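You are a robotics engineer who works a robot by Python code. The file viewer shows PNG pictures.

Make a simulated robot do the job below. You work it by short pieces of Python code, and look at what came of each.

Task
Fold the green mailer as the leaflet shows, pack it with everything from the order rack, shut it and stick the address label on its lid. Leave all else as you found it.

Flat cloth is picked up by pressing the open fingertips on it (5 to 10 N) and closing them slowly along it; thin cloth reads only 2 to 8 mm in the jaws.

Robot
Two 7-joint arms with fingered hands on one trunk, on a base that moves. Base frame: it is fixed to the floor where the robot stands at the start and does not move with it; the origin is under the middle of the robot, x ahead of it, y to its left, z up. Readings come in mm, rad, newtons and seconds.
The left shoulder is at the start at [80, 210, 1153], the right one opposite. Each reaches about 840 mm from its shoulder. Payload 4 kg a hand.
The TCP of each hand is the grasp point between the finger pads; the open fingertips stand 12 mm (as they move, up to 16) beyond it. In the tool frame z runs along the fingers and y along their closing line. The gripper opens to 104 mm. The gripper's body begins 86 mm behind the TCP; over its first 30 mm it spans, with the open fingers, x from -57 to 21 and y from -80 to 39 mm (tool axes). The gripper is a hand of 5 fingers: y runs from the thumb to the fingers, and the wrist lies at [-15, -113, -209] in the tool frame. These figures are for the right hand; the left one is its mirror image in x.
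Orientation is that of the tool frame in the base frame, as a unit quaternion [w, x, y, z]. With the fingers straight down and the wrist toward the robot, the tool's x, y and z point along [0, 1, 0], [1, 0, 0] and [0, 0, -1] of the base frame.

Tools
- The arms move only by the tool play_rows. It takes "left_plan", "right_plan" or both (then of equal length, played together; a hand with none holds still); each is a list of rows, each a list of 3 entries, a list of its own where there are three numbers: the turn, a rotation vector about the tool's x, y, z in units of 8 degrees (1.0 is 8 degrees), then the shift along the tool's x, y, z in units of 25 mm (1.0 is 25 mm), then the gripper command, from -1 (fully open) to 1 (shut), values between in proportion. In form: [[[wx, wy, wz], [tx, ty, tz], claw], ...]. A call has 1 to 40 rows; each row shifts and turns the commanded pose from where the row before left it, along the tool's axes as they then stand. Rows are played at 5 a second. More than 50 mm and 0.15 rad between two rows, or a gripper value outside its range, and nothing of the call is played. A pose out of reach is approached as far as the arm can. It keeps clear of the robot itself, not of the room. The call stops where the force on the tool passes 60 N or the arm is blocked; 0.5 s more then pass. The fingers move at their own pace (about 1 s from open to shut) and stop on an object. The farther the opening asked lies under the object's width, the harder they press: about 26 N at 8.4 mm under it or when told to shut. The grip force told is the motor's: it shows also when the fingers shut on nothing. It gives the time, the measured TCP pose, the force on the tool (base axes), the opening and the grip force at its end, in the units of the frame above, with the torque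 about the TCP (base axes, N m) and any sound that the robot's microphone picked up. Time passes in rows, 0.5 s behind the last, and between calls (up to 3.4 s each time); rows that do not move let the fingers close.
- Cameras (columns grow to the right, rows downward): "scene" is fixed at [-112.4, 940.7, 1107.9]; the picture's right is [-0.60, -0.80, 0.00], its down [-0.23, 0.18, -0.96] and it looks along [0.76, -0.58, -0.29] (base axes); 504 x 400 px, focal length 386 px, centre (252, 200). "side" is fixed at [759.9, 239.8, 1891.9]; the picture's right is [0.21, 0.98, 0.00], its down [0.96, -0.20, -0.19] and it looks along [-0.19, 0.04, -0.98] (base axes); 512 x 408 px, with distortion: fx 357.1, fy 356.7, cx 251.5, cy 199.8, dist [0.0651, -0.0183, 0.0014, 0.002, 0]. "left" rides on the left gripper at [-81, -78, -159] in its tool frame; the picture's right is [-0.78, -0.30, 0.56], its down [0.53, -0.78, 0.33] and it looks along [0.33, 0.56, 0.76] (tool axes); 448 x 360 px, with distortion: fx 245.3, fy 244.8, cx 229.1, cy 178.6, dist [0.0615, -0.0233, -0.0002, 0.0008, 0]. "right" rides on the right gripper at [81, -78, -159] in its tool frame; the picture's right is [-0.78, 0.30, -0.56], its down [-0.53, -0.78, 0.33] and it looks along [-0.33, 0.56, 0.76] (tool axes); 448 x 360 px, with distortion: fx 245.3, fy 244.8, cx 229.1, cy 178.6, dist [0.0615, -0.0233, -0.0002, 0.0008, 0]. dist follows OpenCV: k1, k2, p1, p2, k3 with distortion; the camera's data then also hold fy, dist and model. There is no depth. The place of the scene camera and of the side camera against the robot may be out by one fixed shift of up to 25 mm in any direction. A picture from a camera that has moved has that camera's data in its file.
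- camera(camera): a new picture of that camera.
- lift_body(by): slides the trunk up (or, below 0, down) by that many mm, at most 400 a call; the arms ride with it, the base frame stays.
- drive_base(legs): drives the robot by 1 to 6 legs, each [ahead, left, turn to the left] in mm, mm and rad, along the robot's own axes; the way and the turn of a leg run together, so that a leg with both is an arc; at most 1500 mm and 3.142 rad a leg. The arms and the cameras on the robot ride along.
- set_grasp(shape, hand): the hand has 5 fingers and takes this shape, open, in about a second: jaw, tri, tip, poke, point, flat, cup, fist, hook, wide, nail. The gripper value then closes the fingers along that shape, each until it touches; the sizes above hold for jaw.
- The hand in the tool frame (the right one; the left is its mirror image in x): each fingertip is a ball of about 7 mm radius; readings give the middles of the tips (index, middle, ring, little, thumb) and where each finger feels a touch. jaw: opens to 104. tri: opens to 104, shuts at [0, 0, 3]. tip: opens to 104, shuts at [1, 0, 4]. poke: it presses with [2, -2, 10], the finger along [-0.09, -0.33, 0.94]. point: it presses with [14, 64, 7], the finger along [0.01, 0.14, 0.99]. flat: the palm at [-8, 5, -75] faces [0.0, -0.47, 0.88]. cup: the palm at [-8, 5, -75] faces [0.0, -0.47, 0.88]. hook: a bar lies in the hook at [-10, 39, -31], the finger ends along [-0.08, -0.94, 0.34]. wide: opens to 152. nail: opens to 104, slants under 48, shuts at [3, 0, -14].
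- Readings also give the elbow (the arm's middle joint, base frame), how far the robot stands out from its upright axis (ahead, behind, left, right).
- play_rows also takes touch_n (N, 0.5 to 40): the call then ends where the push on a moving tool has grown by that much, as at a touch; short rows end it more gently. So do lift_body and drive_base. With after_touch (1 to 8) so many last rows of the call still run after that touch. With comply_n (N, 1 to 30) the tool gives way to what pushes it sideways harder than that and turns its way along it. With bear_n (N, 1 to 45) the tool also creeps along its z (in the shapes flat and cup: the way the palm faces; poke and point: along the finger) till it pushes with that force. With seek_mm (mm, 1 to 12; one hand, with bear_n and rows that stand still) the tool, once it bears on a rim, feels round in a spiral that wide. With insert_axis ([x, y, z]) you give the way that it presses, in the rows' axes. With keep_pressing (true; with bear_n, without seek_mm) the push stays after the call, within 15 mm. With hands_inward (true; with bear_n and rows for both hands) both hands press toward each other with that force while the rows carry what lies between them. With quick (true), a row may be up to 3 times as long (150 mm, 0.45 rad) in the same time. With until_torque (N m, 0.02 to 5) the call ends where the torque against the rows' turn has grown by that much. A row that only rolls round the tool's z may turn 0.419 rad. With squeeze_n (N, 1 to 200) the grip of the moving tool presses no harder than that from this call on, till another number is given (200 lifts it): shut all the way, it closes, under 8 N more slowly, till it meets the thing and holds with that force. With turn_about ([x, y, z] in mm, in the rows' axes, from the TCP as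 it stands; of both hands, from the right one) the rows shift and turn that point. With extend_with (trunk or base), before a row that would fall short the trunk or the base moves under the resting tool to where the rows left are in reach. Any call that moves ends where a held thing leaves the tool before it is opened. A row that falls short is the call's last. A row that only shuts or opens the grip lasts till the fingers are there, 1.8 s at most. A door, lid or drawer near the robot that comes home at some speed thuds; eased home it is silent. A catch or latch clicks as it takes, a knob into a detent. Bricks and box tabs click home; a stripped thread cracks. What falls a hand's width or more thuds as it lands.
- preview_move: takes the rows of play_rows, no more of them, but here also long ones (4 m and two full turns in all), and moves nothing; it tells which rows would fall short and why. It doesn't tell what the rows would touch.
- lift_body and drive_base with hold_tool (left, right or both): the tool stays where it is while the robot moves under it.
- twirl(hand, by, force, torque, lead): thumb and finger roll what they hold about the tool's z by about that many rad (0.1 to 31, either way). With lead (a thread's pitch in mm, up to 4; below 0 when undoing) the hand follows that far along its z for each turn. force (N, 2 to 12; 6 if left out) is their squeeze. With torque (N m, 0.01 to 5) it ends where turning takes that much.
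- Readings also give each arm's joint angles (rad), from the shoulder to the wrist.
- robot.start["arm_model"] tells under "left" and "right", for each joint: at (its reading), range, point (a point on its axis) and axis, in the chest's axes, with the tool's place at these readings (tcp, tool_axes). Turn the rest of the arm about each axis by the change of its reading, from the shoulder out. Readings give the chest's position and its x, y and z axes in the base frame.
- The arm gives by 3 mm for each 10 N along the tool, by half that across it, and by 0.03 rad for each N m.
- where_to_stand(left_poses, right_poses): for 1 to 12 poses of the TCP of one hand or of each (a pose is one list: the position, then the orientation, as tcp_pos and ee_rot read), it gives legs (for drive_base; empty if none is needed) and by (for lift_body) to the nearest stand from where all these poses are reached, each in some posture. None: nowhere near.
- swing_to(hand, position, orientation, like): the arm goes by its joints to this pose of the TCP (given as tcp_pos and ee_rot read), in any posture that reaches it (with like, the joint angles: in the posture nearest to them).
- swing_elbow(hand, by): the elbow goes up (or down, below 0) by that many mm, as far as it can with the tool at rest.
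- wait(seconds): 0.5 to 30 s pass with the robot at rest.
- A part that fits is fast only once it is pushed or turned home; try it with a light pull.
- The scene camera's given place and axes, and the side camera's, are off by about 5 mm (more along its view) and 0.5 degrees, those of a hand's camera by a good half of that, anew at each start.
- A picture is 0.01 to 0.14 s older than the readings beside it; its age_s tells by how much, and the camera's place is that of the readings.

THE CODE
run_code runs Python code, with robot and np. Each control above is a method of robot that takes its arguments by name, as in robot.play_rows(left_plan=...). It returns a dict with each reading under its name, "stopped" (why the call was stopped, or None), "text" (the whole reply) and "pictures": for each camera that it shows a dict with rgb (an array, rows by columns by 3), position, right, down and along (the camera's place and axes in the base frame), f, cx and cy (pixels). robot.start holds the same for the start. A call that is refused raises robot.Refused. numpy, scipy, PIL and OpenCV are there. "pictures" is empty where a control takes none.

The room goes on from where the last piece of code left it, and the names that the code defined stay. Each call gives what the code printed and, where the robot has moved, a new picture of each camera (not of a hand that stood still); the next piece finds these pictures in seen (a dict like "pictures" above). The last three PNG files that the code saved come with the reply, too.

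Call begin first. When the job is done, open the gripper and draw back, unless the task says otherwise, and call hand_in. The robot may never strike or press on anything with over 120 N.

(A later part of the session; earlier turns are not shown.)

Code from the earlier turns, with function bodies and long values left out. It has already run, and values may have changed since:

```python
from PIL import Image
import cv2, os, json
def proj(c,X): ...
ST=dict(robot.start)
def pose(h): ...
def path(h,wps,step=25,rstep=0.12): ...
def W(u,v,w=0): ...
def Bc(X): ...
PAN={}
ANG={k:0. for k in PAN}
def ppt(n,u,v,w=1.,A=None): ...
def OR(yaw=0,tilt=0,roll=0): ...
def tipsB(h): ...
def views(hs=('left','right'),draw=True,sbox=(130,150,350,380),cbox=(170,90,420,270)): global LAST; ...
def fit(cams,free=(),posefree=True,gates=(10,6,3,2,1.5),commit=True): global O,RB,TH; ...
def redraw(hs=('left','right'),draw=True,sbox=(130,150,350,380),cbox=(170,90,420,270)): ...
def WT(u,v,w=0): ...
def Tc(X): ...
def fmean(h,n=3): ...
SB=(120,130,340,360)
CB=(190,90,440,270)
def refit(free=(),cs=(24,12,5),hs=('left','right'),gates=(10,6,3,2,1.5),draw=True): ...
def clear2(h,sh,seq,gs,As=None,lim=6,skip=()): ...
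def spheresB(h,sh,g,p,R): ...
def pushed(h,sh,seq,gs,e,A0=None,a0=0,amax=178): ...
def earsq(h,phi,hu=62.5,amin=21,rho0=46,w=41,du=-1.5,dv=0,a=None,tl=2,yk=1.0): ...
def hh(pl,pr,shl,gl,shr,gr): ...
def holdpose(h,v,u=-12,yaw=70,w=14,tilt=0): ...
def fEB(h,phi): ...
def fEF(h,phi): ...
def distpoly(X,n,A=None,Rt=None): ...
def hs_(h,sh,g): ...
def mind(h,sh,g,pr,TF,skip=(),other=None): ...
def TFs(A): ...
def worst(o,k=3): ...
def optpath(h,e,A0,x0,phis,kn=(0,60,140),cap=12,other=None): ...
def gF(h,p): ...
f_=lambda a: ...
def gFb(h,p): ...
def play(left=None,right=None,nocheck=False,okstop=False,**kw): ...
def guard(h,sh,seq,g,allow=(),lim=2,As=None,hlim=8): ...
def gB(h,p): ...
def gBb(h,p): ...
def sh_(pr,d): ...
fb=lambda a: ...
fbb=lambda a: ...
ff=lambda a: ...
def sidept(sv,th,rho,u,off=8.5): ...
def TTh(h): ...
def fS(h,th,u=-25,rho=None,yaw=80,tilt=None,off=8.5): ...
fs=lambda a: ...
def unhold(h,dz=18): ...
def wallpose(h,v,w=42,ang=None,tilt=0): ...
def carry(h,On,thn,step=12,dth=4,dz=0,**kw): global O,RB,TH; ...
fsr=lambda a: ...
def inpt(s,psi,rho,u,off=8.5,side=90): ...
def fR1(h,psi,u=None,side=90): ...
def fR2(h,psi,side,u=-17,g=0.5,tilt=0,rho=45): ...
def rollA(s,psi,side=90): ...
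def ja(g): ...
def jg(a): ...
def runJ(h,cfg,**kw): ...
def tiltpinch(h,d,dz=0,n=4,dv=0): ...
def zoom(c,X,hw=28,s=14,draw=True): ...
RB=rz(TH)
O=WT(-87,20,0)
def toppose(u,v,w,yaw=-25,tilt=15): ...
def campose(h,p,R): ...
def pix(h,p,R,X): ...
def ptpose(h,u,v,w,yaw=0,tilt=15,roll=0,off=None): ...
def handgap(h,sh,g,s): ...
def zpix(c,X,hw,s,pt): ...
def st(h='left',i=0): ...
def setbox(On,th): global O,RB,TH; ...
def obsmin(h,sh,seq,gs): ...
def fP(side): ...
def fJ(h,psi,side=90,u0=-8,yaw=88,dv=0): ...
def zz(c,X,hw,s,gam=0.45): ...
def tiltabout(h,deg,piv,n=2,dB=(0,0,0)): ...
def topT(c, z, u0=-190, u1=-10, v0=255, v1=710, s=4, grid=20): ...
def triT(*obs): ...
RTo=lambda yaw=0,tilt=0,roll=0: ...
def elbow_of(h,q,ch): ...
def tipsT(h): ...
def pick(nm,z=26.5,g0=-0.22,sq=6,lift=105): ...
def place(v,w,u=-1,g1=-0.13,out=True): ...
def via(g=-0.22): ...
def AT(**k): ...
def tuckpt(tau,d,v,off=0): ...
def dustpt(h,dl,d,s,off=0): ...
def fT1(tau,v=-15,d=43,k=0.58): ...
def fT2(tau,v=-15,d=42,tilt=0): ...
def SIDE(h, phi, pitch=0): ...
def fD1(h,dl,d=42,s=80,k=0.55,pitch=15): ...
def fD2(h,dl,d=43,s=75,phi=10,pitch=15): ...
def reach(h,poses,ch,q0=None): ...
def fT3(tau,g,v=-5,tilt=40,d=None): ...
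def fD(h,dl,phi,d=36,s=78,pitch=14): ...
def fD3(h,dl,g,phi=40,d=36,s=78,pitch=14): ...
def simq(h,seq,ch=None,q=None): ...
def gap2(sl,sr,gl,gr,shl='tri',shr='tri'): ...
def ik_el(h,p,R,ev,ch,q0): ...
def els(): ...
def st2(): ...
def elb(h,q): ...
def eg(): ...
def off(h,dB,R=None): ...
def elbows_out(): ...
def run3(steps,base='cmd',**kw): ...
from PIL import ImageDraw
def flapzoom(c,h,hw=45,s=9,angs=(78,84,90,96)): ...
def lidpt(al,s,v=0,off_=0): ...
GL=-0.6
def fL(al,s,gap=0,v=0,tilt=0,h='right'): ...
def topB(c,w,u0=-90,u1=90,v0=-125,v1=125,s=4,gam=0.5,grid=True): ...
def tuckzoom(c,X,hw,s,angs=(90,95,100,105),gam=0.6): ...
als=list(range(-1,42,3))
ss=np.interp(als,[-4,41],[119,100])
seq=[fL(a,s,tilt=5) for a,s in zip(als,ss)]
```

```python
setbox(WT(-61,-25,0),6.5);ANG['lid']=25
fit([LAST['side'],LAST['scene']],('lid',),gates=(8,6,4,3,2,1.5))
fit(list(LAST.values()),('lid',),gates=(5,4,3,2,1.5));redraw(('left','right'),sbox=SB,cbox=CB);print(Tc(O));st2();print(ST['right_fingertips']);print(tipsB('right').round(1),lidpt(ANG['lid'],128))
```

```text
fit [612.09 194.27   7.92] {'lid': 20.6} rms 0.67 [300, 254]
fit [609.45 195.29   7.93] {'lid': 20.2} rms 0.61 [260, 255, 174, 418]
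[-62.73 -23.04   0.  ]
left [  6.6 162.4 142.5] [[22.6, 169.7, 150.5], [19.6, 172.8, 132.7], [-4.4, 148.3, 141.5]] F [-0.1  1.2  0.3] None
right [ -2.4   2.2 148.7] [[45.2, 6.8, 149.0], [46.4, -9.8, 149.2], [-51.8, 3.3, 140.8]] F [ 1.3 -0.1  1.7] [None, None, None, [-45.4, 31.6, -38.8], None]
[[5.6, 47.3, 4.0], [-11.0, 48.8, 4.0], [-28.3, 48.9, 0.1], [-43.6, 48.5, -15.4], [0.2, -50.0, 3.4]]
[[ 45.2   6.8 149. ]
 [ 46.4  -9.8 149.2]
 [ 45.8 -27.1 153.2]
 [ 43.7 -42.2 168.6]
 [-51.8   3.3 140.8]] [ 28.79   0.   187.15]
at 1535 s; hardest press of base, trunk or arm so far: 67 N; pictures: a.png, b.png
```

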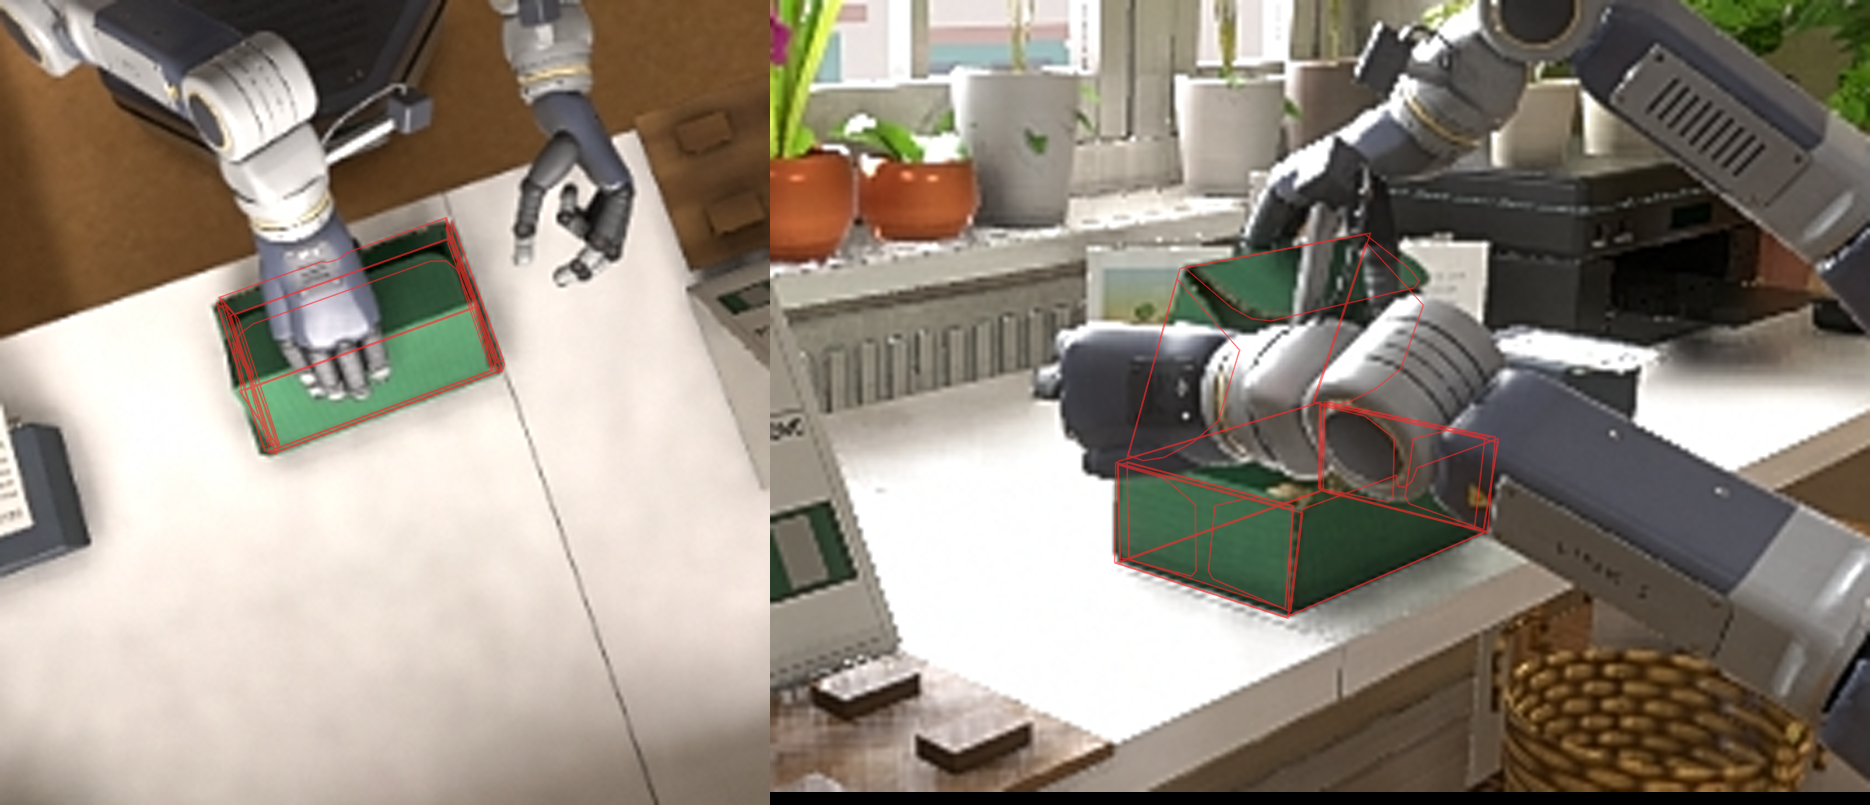

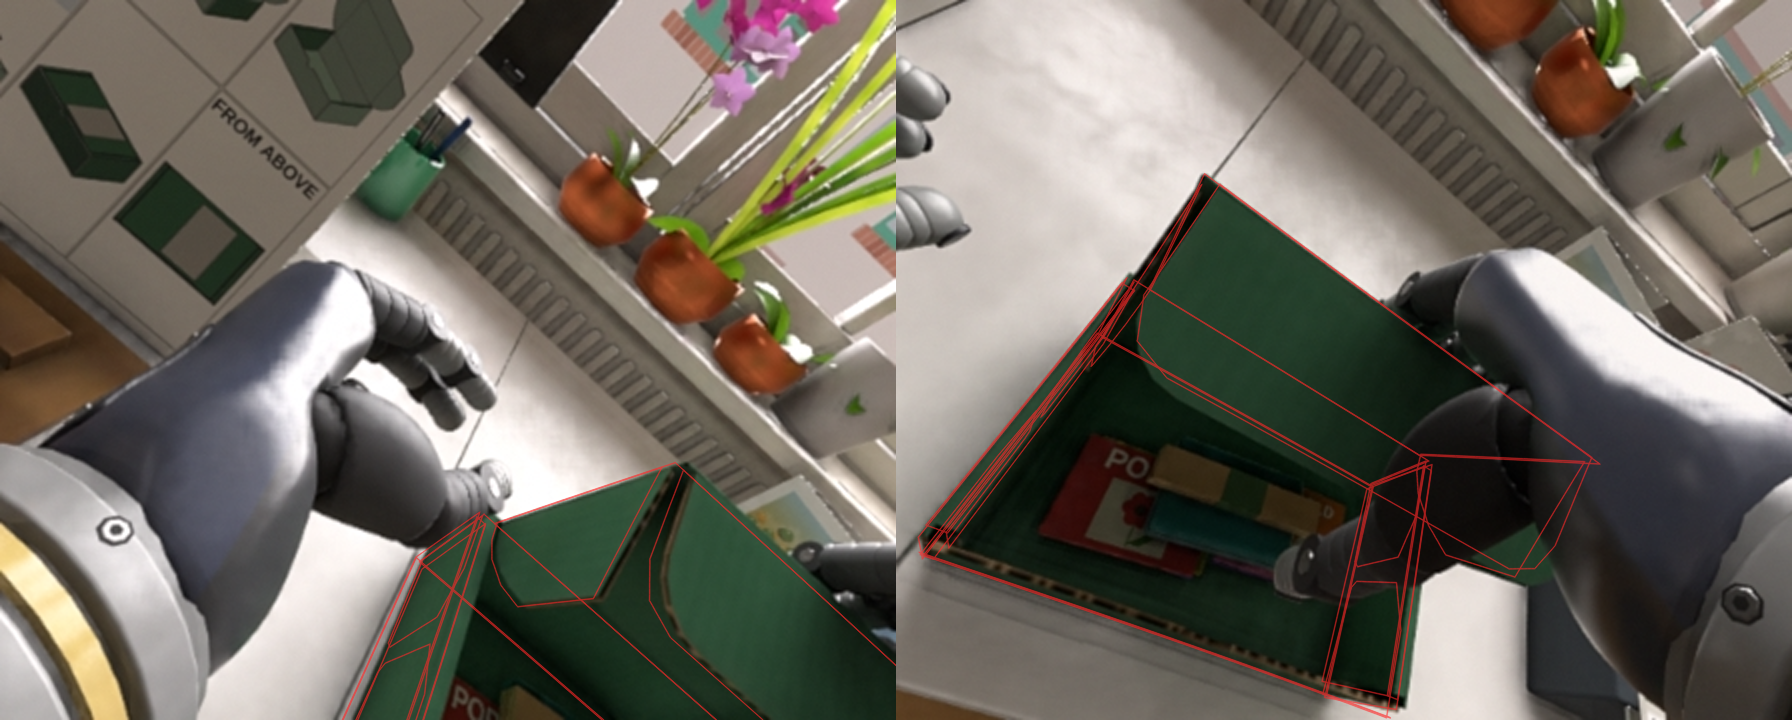

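```python
p,R=pose('right');cT=np.array([0,31.6,-38.8]);c_now=Bc(p+R@cT);print('contact',c_now)
hg=lidpt(0,0);hg=np.array([68.,0,65.]);rv_=c_now-hg;r0=np.hypot(rv_[0],rv_[2]);a0=np.degrees(np.arctan2(-rv_[0],rv_[2]));print(r0,a0)
def fC(a,r_,tilt,v=2.2):
    R=OR(0,tilt);return (W(hg[0]-r_*np.sin(np.radians(a)),v,hg[2]+r_*np.cos(np.radians(a)))-R@cT,R)
plan=[(a0+0.3,r0-0.5,9),(a0+0.6,r0-1,13),(a0+1,r0-1.5,17),(a0+1.5,r0-2,21),(a0+2.5,r0-2.5,25),(a0+5,r0-3,27),(a0+8,r0-3.5,29),(a0+11,r0-4,30),(a0+14,r0-4.5,30),(a0+14,r0-4.5,30)]
seq=[fC(*x) for x in plan]
guard('right','jaw',seq,GL,lim=-12,As=[AT(lid=x[0]+1) for x in plan])
r=play(right=seq,quiet=True);st2();ANG['lid']=34
print(fmean('right',4))
refit(('lid',),cs=None,gates=(6,4,3,2,1.5))
```

```text
contact [ 25.59   1.84 190.19]
132.18050727484834 18.712256499873217
clear right {('f0', 'lid'): (4.7, 0), ('tip0', 'lid'): (-1.2, 0), ('f1', 'lid'): (4.7, 0), ('tip1', 'lid'): (-1.2, 0), ('f2', 'lid'): (5.3, 0), ('tip2', 'lid'): (-0.6, 0), ('tip3', 'lid'): (1.2, 0)}
  hands (74.8, 'cam', 'cam', 4)
left [  6.4 162.3 142.7] [[22.4, 169.6, 150.7], [19.4, 172.7, 132.9], [-4.7, 148.2, 141.7]] F [ 0.4 -0.5 -0.4] None
right [ -9.    1.3 123.8] [[33.9, 6.8, 144.2], [35.2, -9.8, 144.9], [-50.4, 1.5, 95.7]] F [-1.2  0.2  3.6] [None, None, None, [-45.7, 29.3, -42.3], None]
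[-0.    0.43  3.15]
fit [610.91 195.75   8.32] {'lid': 34.9} rms 0.57 [255, 218, 210, 216]
T [-61.22 -22.76   0.  ] 8.323702560393548
at 1539 s; hardest press of base, trunk or arm so far: 67 N; pictures: scene, right, side, a.png, b.png
```

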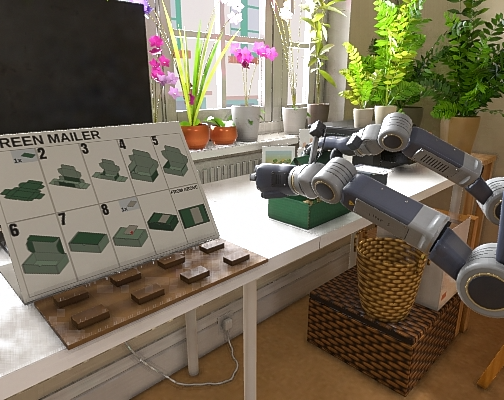

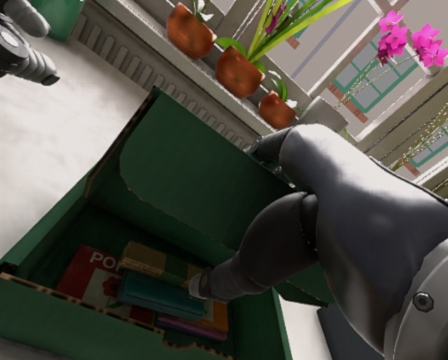

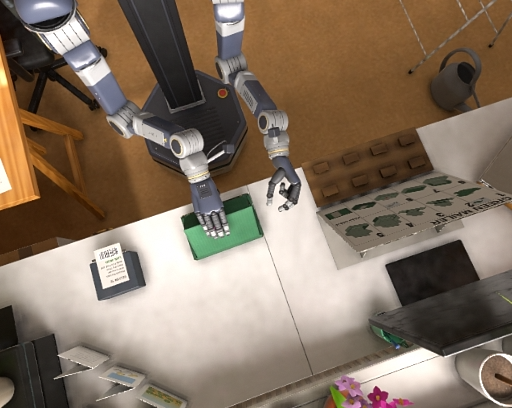

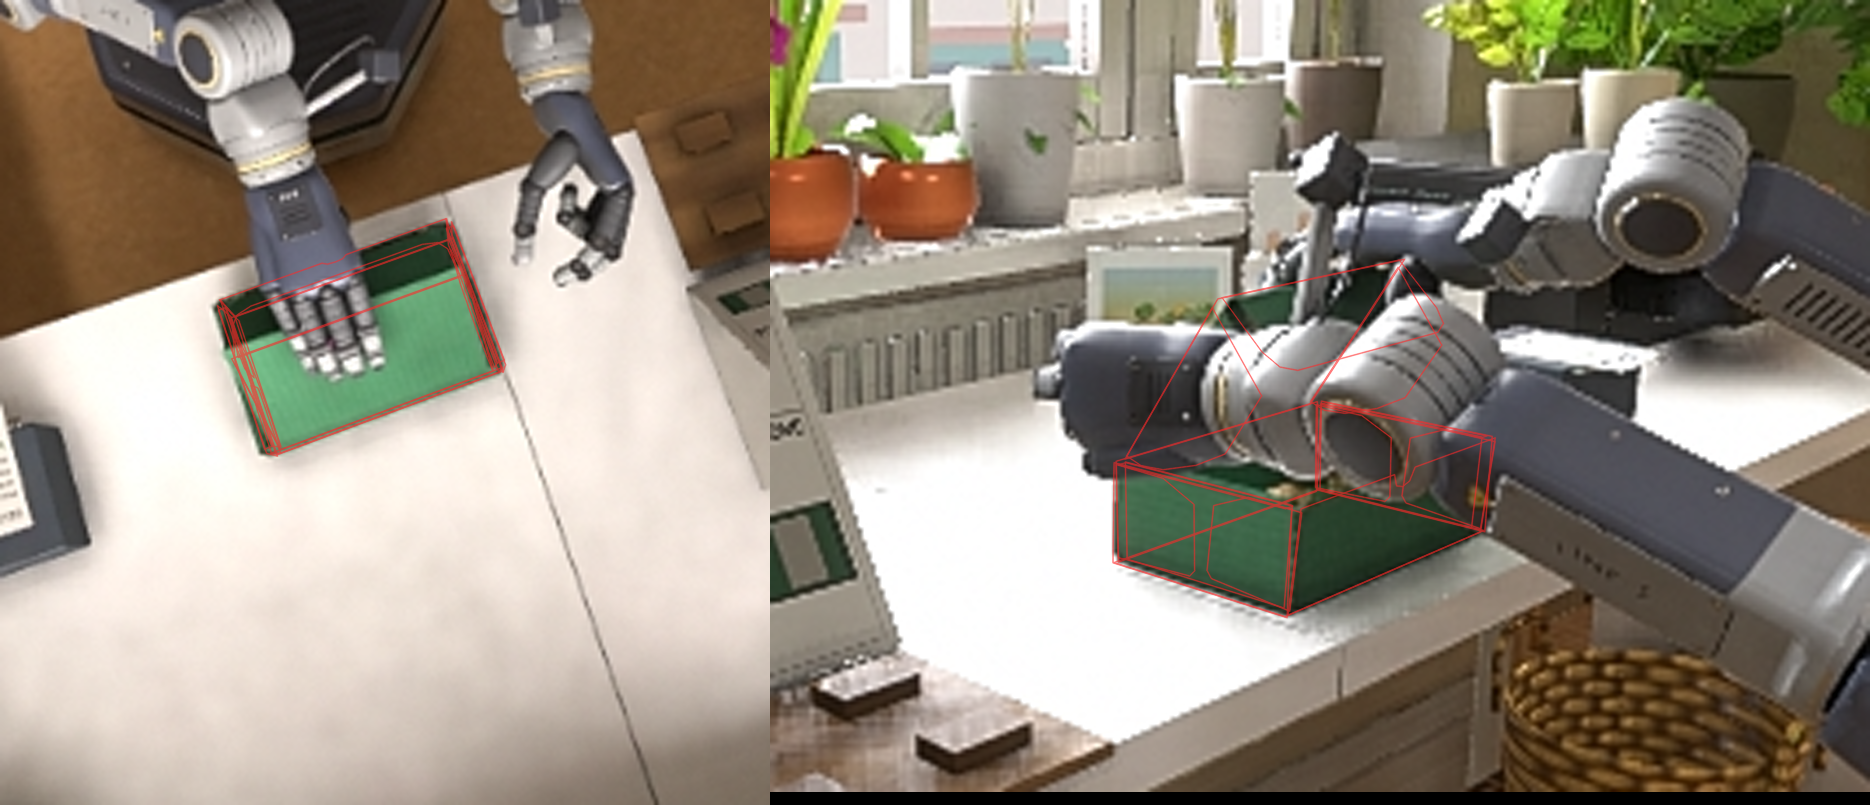

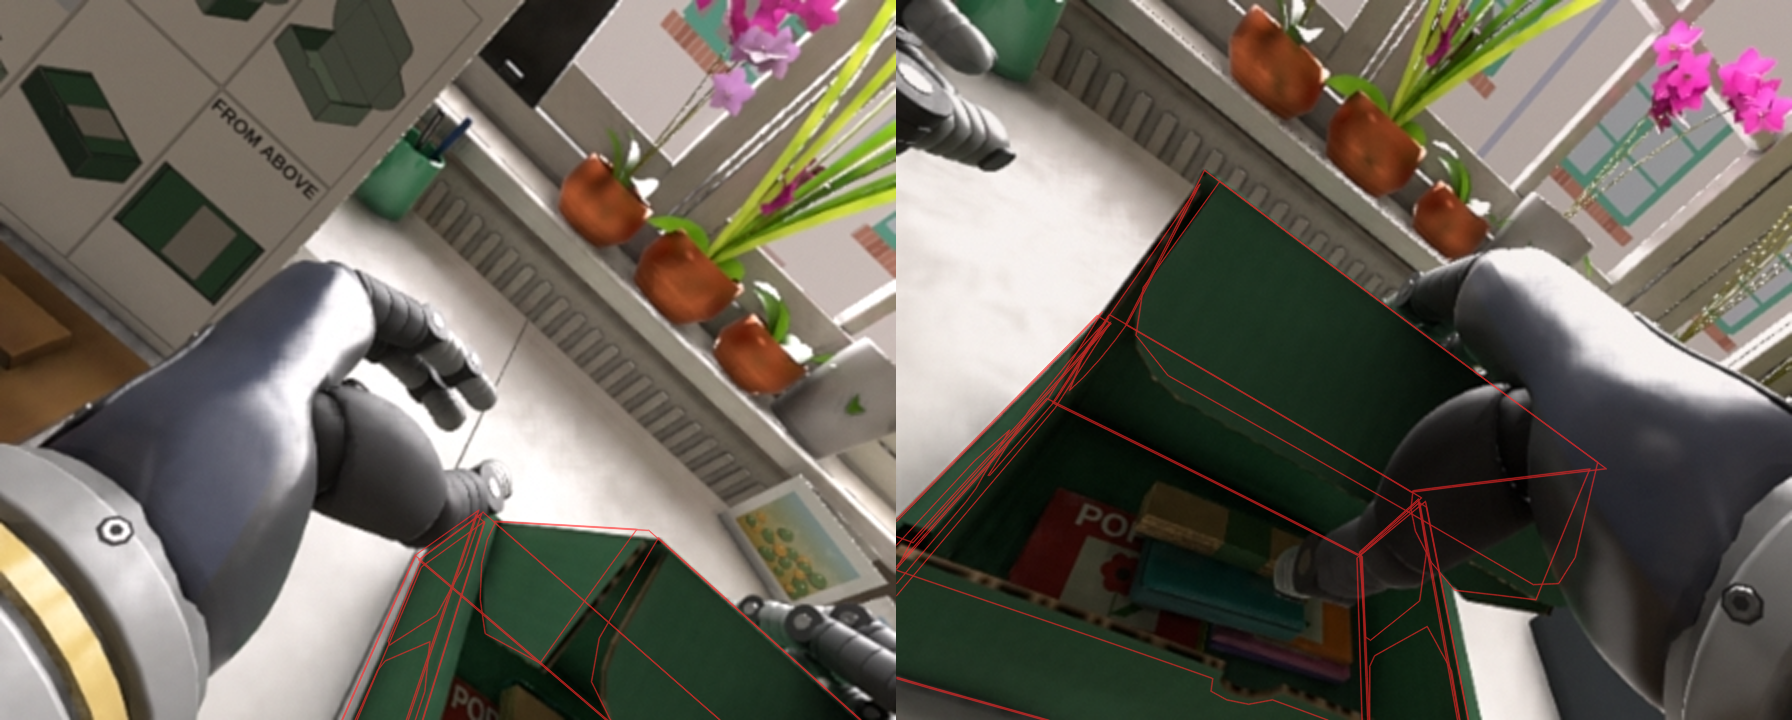

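```python
planA=[(a0+17,r0-5,30),(a0+20,r0-5.3,30),(a0+23,r0-5.6,30)]
seqA=[fC(*x) for x in planA]
p,R=seqA[-1];tip=Bc(p+R@[-2.5,ja(GL),3.6]);d_=tip-hg;rr=np.hypot(d_[0],d_[2]);at=np.degrees(np.arctan2(-d_[0],d_[2]));print('tip',tip,rr,at)
def fTip(a,r_,tilt,v=0):
    R=OR(0,tilt);return (W(hg[0]-r_*np.sin(np.radians(a)),v,hg[2]+r_*np.cos(np.radians(a)))-R@[-2.5,ja(GL),3.6],R)
planB=[(at+2+2.5*k,rr-0.3*k,max(14,27-3*k)) for k in range(8)]
seq=seqA+[fTip(*x) for x in planB]
for s in seq: print(Bc(s[0]+s[1]@[0,-ja(GL),3.4]).round(0),end=' ')
print(planB[-1])
As=[AT(lid=x[0]+2) for x in planA]+[AT(lid=x[0]+8) for x in planB]
guard('right','jaw',seq,GL,lim=-12,As=As)
r=play(right=seq,quiet=True,base='cmd');st2();ANG['lid']=planB[-1][0]+8
print(fmean('right',4))
refit(('lid',),cs=None,gates=(6,4,3,2,1.5))
```

```text
tip [ 19.96  -0.3  131.42] 81.9760611827338 35.878151983874055
[-55.   2.  91.] [-60.   2.  87.] [-65.   2.  83.] [-70.   2.  85.] [-74.   3.  88.] [-79.   2.  90.] [-83.   2.  92.] [-86.   2.  94.] [-89.   2.  93.] [-91.   3.  90.] [-93.   3.  87.] (np.float64(55.378151983874055), np.float64(79.8760611827338), 14)
clear right {('tip0', 'lid'): (-1.2, 9), ('tip1', 'lid'): (-1.2, 9), ('tip2', 'lid'): (-0.3, 2), ('tip3', 'lid'): (2.1, 2), ('f0', 'lid'): (5.6, 2), ('f1', 'lid'): (5.6, 2)}
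  hands (75.6, 'cam', 'cam', 7)
left [  6.2 161.9 142.5] [[22.3, 169.1, 150.5], [19.3, 172.2, 132.7], [-5.0, 147.9, 141.5]] F [-0.3 -1.   0.5] None
right [-43.8   1.3 102.1] [[3.1, 6.5, 109.9], [4.4, -10.1, 110.2], [-91.4, 2.0, 86.5]] F [ 1.7 -0.6  3.1] [[5.7, 44.2, 7.5], [-10.7, 45.2, 8.2], None, None, None]
[ 1.37 -0.7   2.38]
fit [611.72 196.31   8.11] {'lid': 65.3} rms 0.72 [217, 154, 246, 382]
T [-60.35 -22.3    0.  ] 8.113461112857728
at 1542 s; hardest press of base, trunk or arm so far: 67 N; pictures: scene, right, side, a.png, b.png
```

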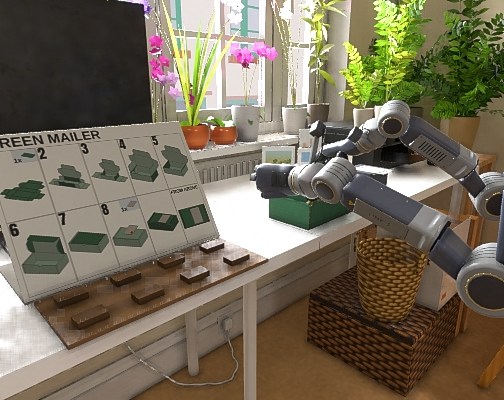

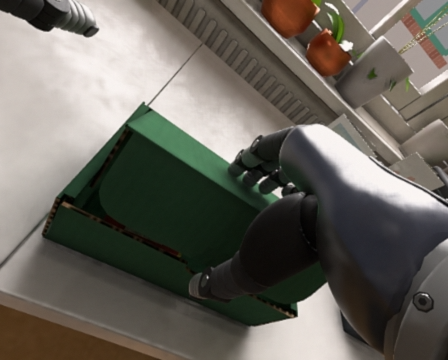

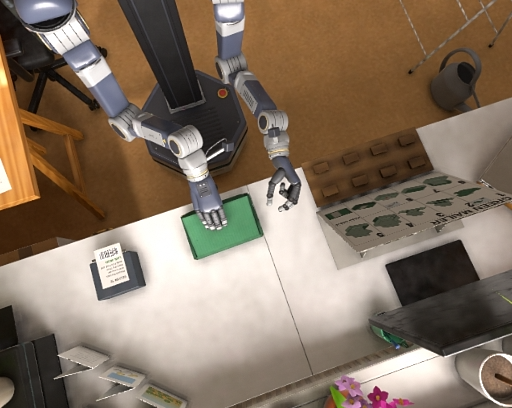

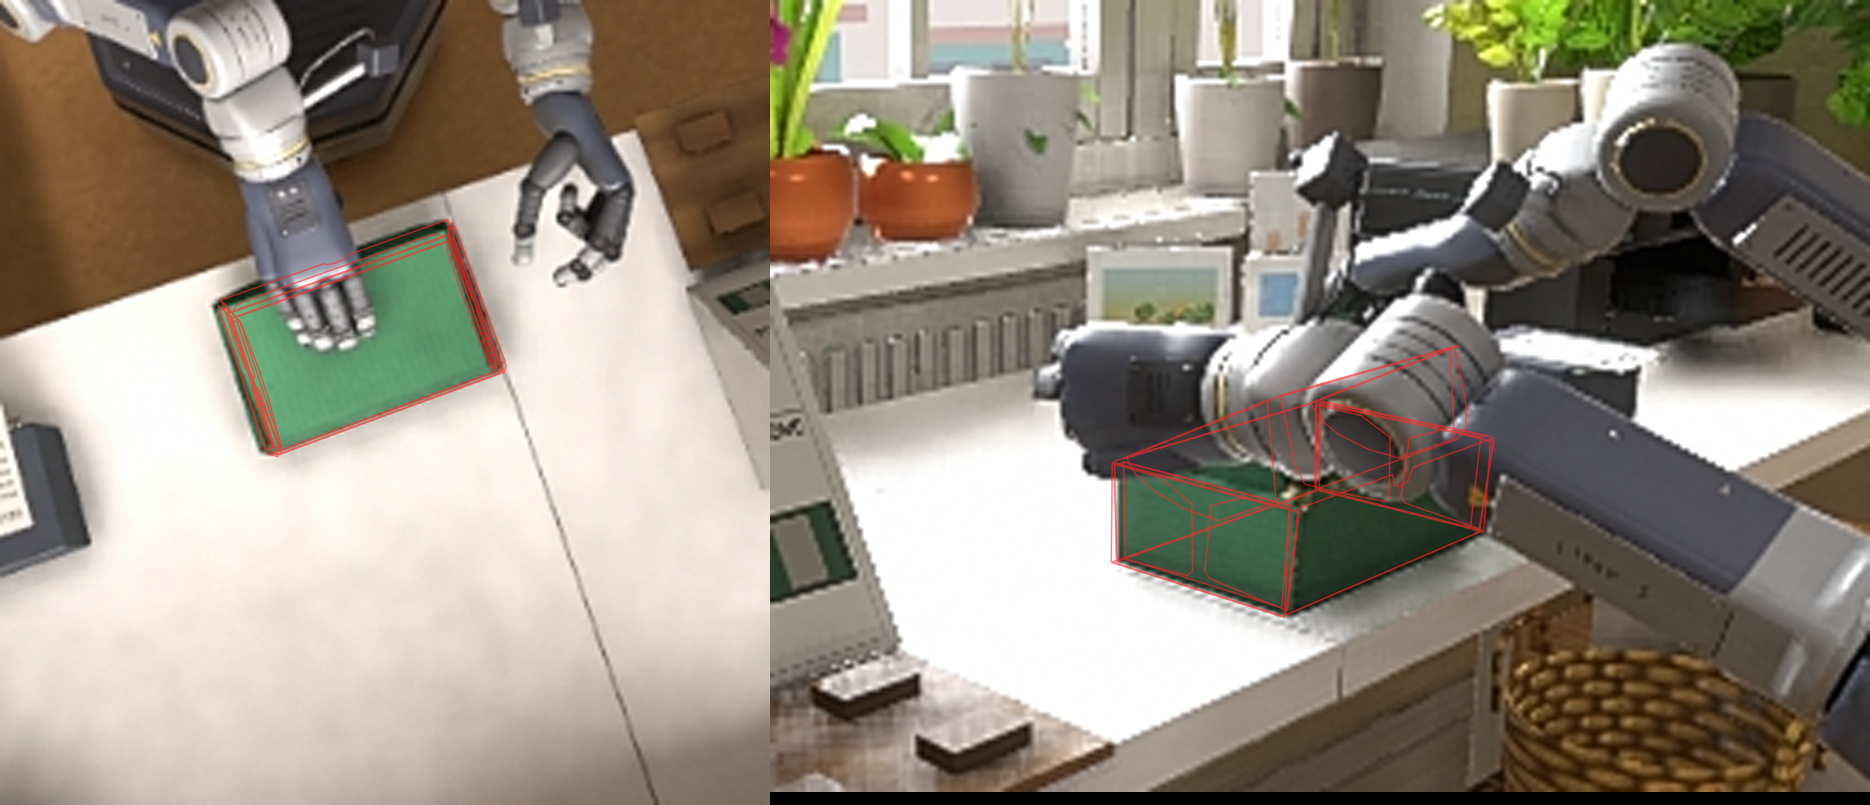

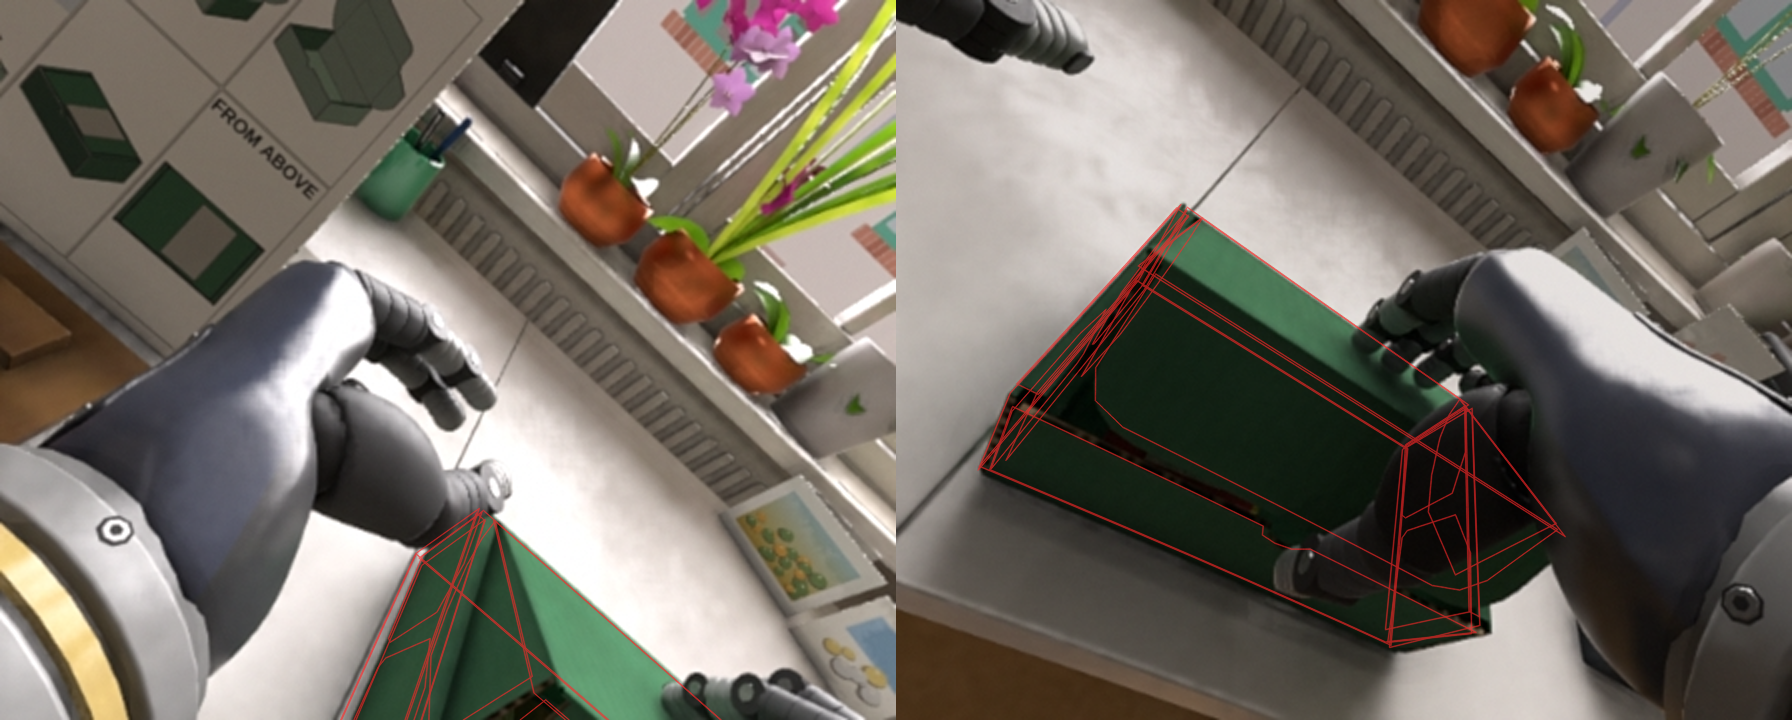

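```python
planC=[(57.5+2*k,80,max(8,13-k)) for k in range(6)]
r=play(right=[fTip(*x) for x in planC],quiet=True,base='cmd',touch_n=4);print(r['stopped']);st2();ANG['lid']=77
print(fmean('right',4))
views(sbox=SB,cbox=CB,hs=('right',),draw=False)
Image.fromarray(zz(LAST['right'],W(-65,10,66),150,4,gam=0.5)).save('c.png')
```

```text
stopped: stopped in row 5 (right hand): the force on the tool changed by as much as was asked; the commanded pose now lies on the row's line, as far along as the tool got
stopped in row 5 (right hand): the force on the tool changed by as much as was asked; the commanded pose now lies on the row's line, as far along as the tool got
left [  4.7 161.5 142.7] [[20.8, 168.8, 150.7], [17.8, 171.9, 132.9], [-6.4, 147.5, 141.7]] F [-0.2  0.3 -0.4] None
right [-48.8   1.5  99.5] [[-1.6, 6.7, 104.6], [-0.2, -10.3, 104.7], [-97.2, 2.1, 86.7]] F [1.  0.3 2.9] [[6.0, 45.0, 8.8], [-13.0, 46.8, 9.8], None, None, None]
[ 1.36 -1.18  3.47]
at 1545 s; hardest press of base, trunk or arm so far: 67 N; pictures: scene, right, side, a.png, b.png, c.png
```

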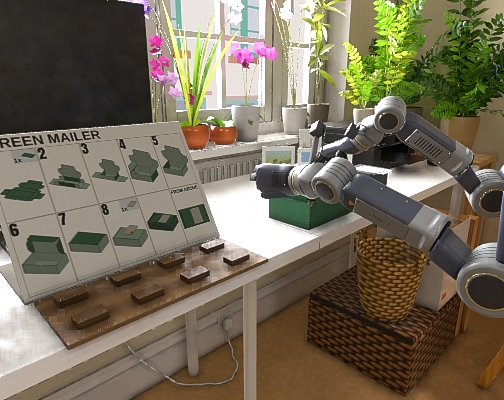

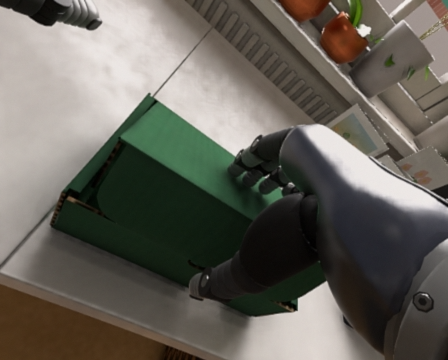

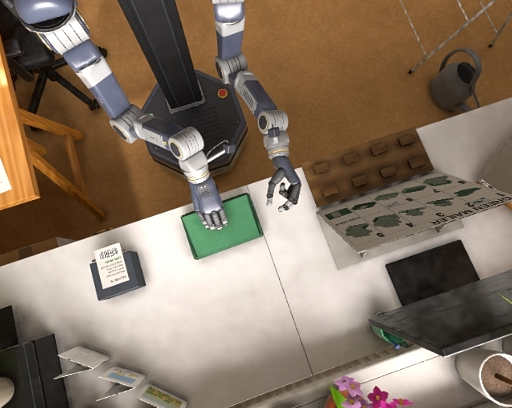

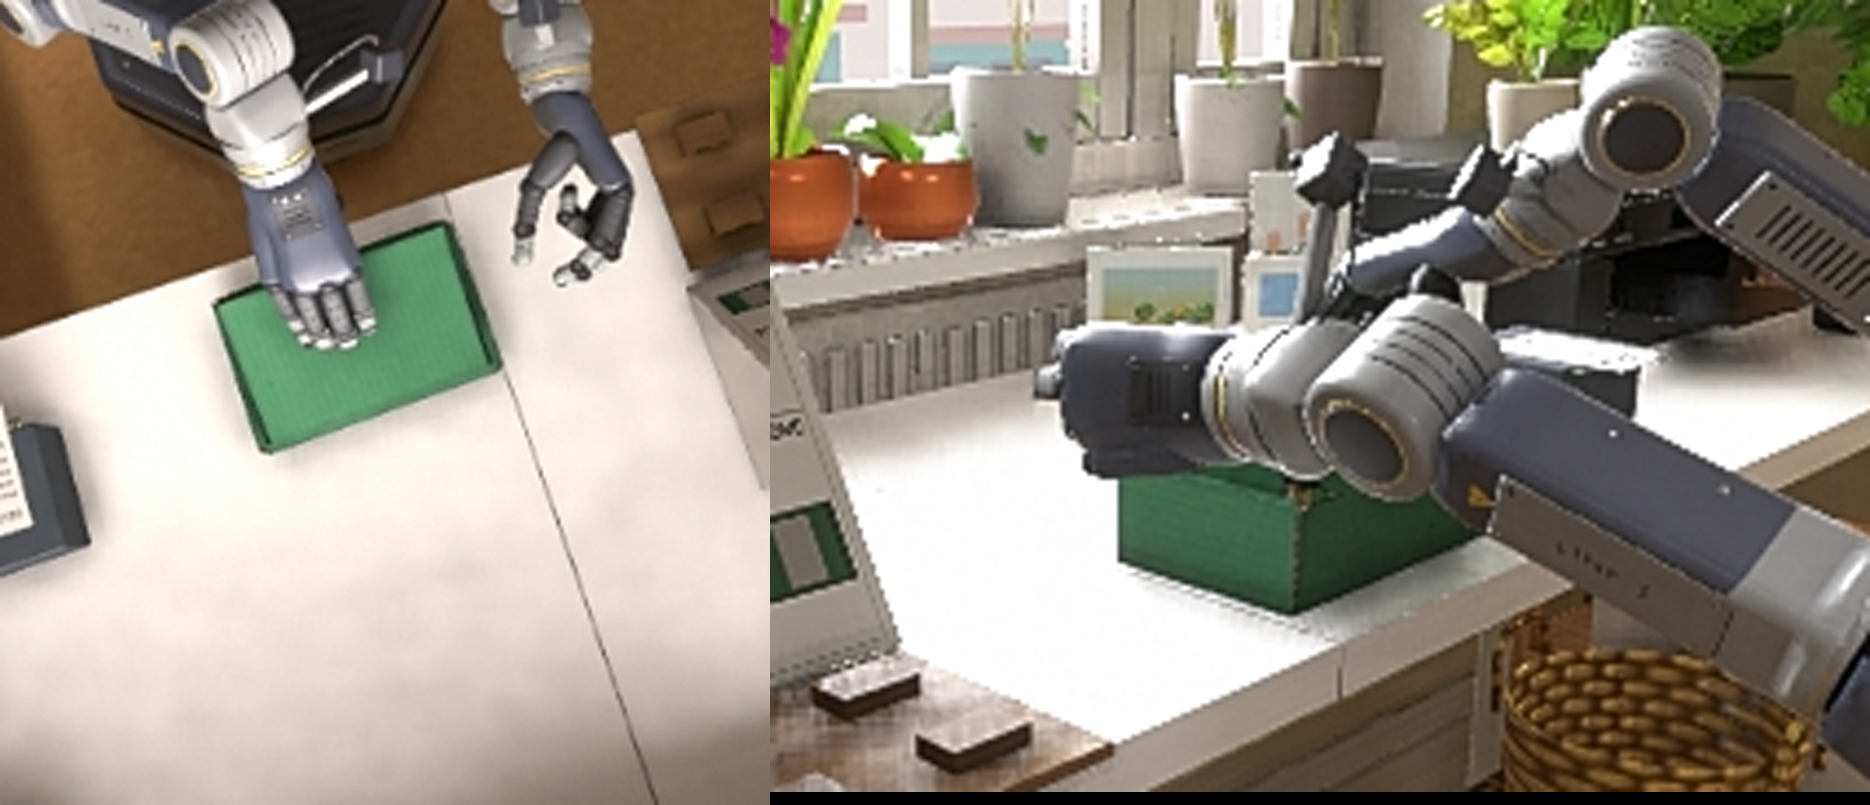

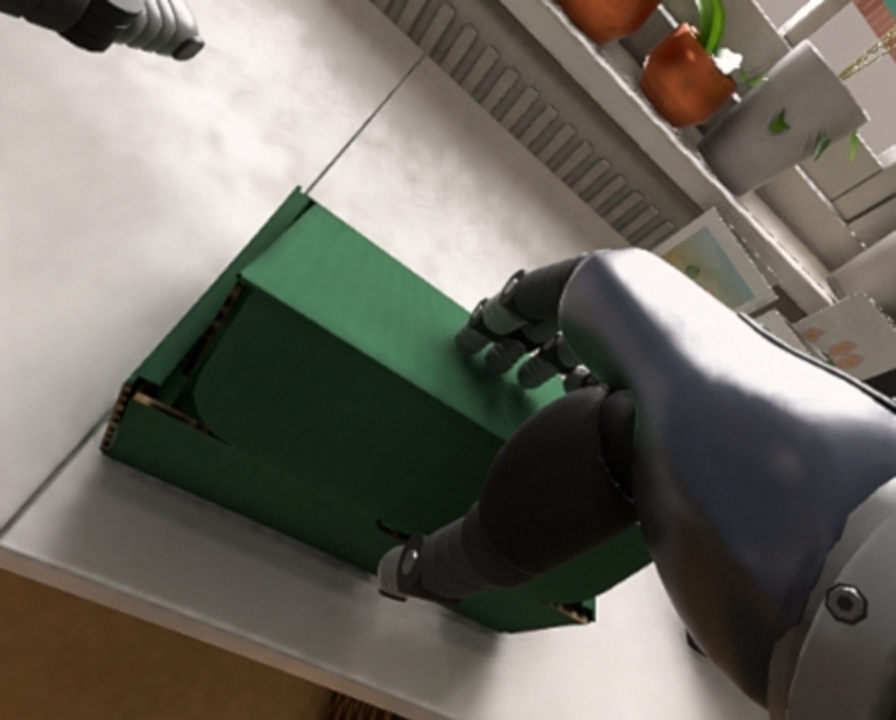

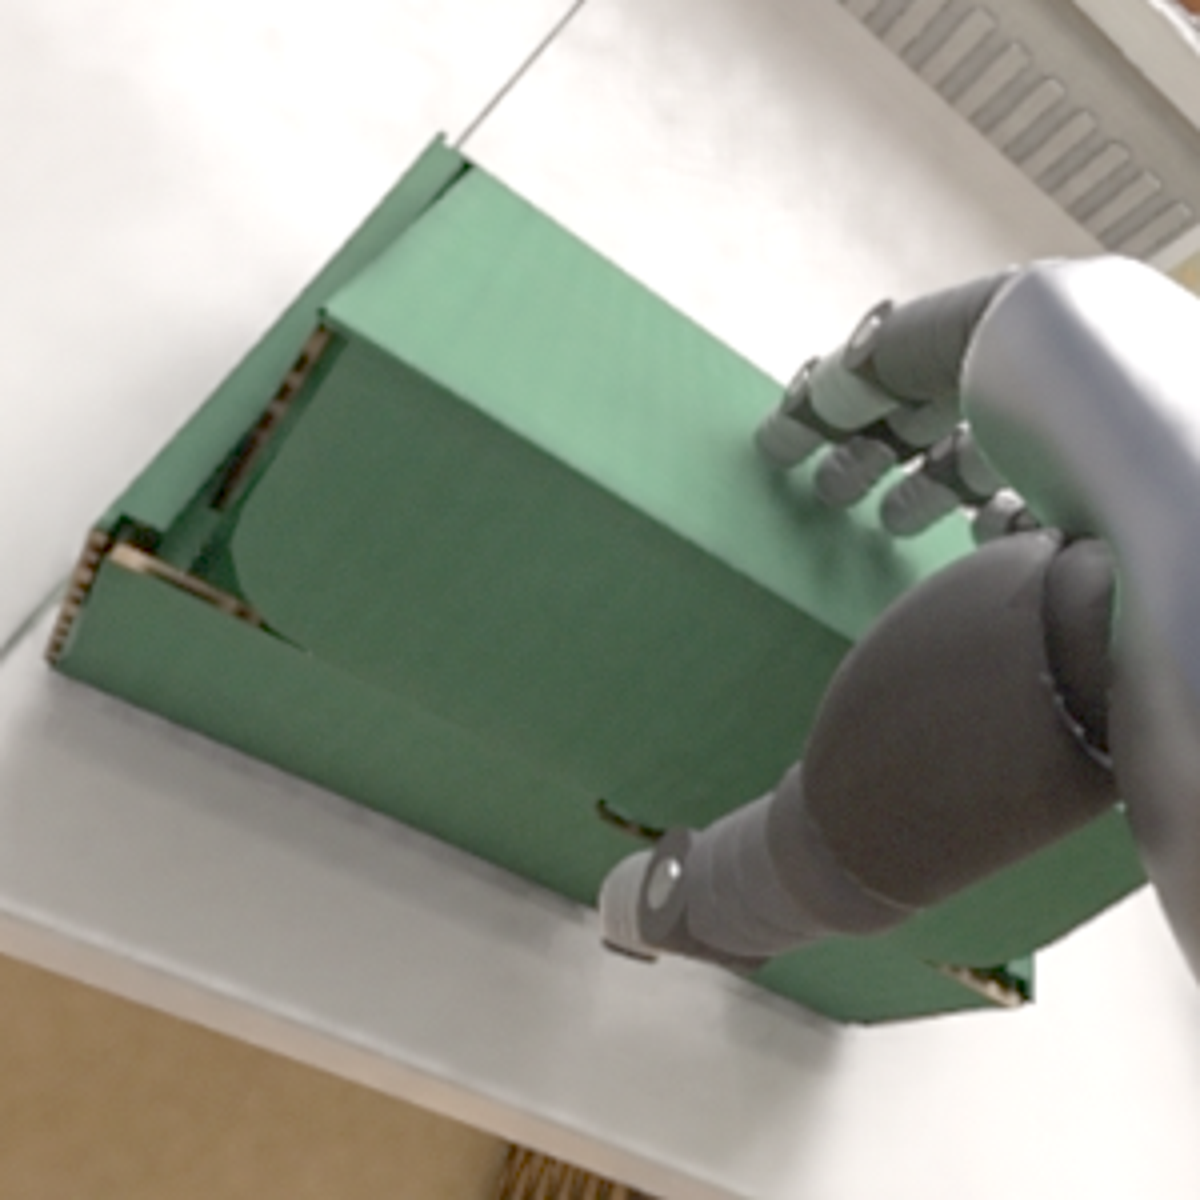

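```python
def fTg(u,w,tilt,g,v=0):
    R=OR(0,tilt);return (W(u,v,w)-R@[-2.5,ja(g),3.6],R)
tp=tipsB('right')[:2].mean(0);print(tp)
uf,wf=tp[0]+1.0,tp[2]+3
gs=[-0.6,-0.6,-0.45,-0.3,-0.2,-0.1,0.0,0.06,0.12,0.12,0.12]
seq=[fTg(uf,wf,10.5,g) for g in gs]
r=play(right=seq,gr=gs,quiet=True);st2();print(fmean('right',4))
views(sbox=SB,cbox=CB,hs=('right',),draw=False)
Image.fromarray(zz(LAST['right'],W(-65,10,66),150,4,gam=0.5)).save('c.png')
```

```text
[ -0.33  -1.8  104.23]
left [  4.8 161.6 142.6] [[20.9, 168.9, 150.6], [17.9, 172.0, 132.8], [-6.3, 147.6, 141.6]] F [ 0.2  0.3 -0.5] None
right [-29.3   3.6 105.3] [[11.4, 9.5, 108.1], [12.3, -6.9, 109.0], [-62.5, 3.6, 95.8]] F [ 2.  -0.8  1.5] [[5.8, 37.2, 7.5], [-11.4, 38.4, 10.3], None, None, [-0.5, -27.8, 5.0]]
[1.62 0.26 2.07]
at 1548 s; hardest press of base, trunk or arm so far: 67 N; pictures: scene, right, side, a.png, b.png, c.png
```

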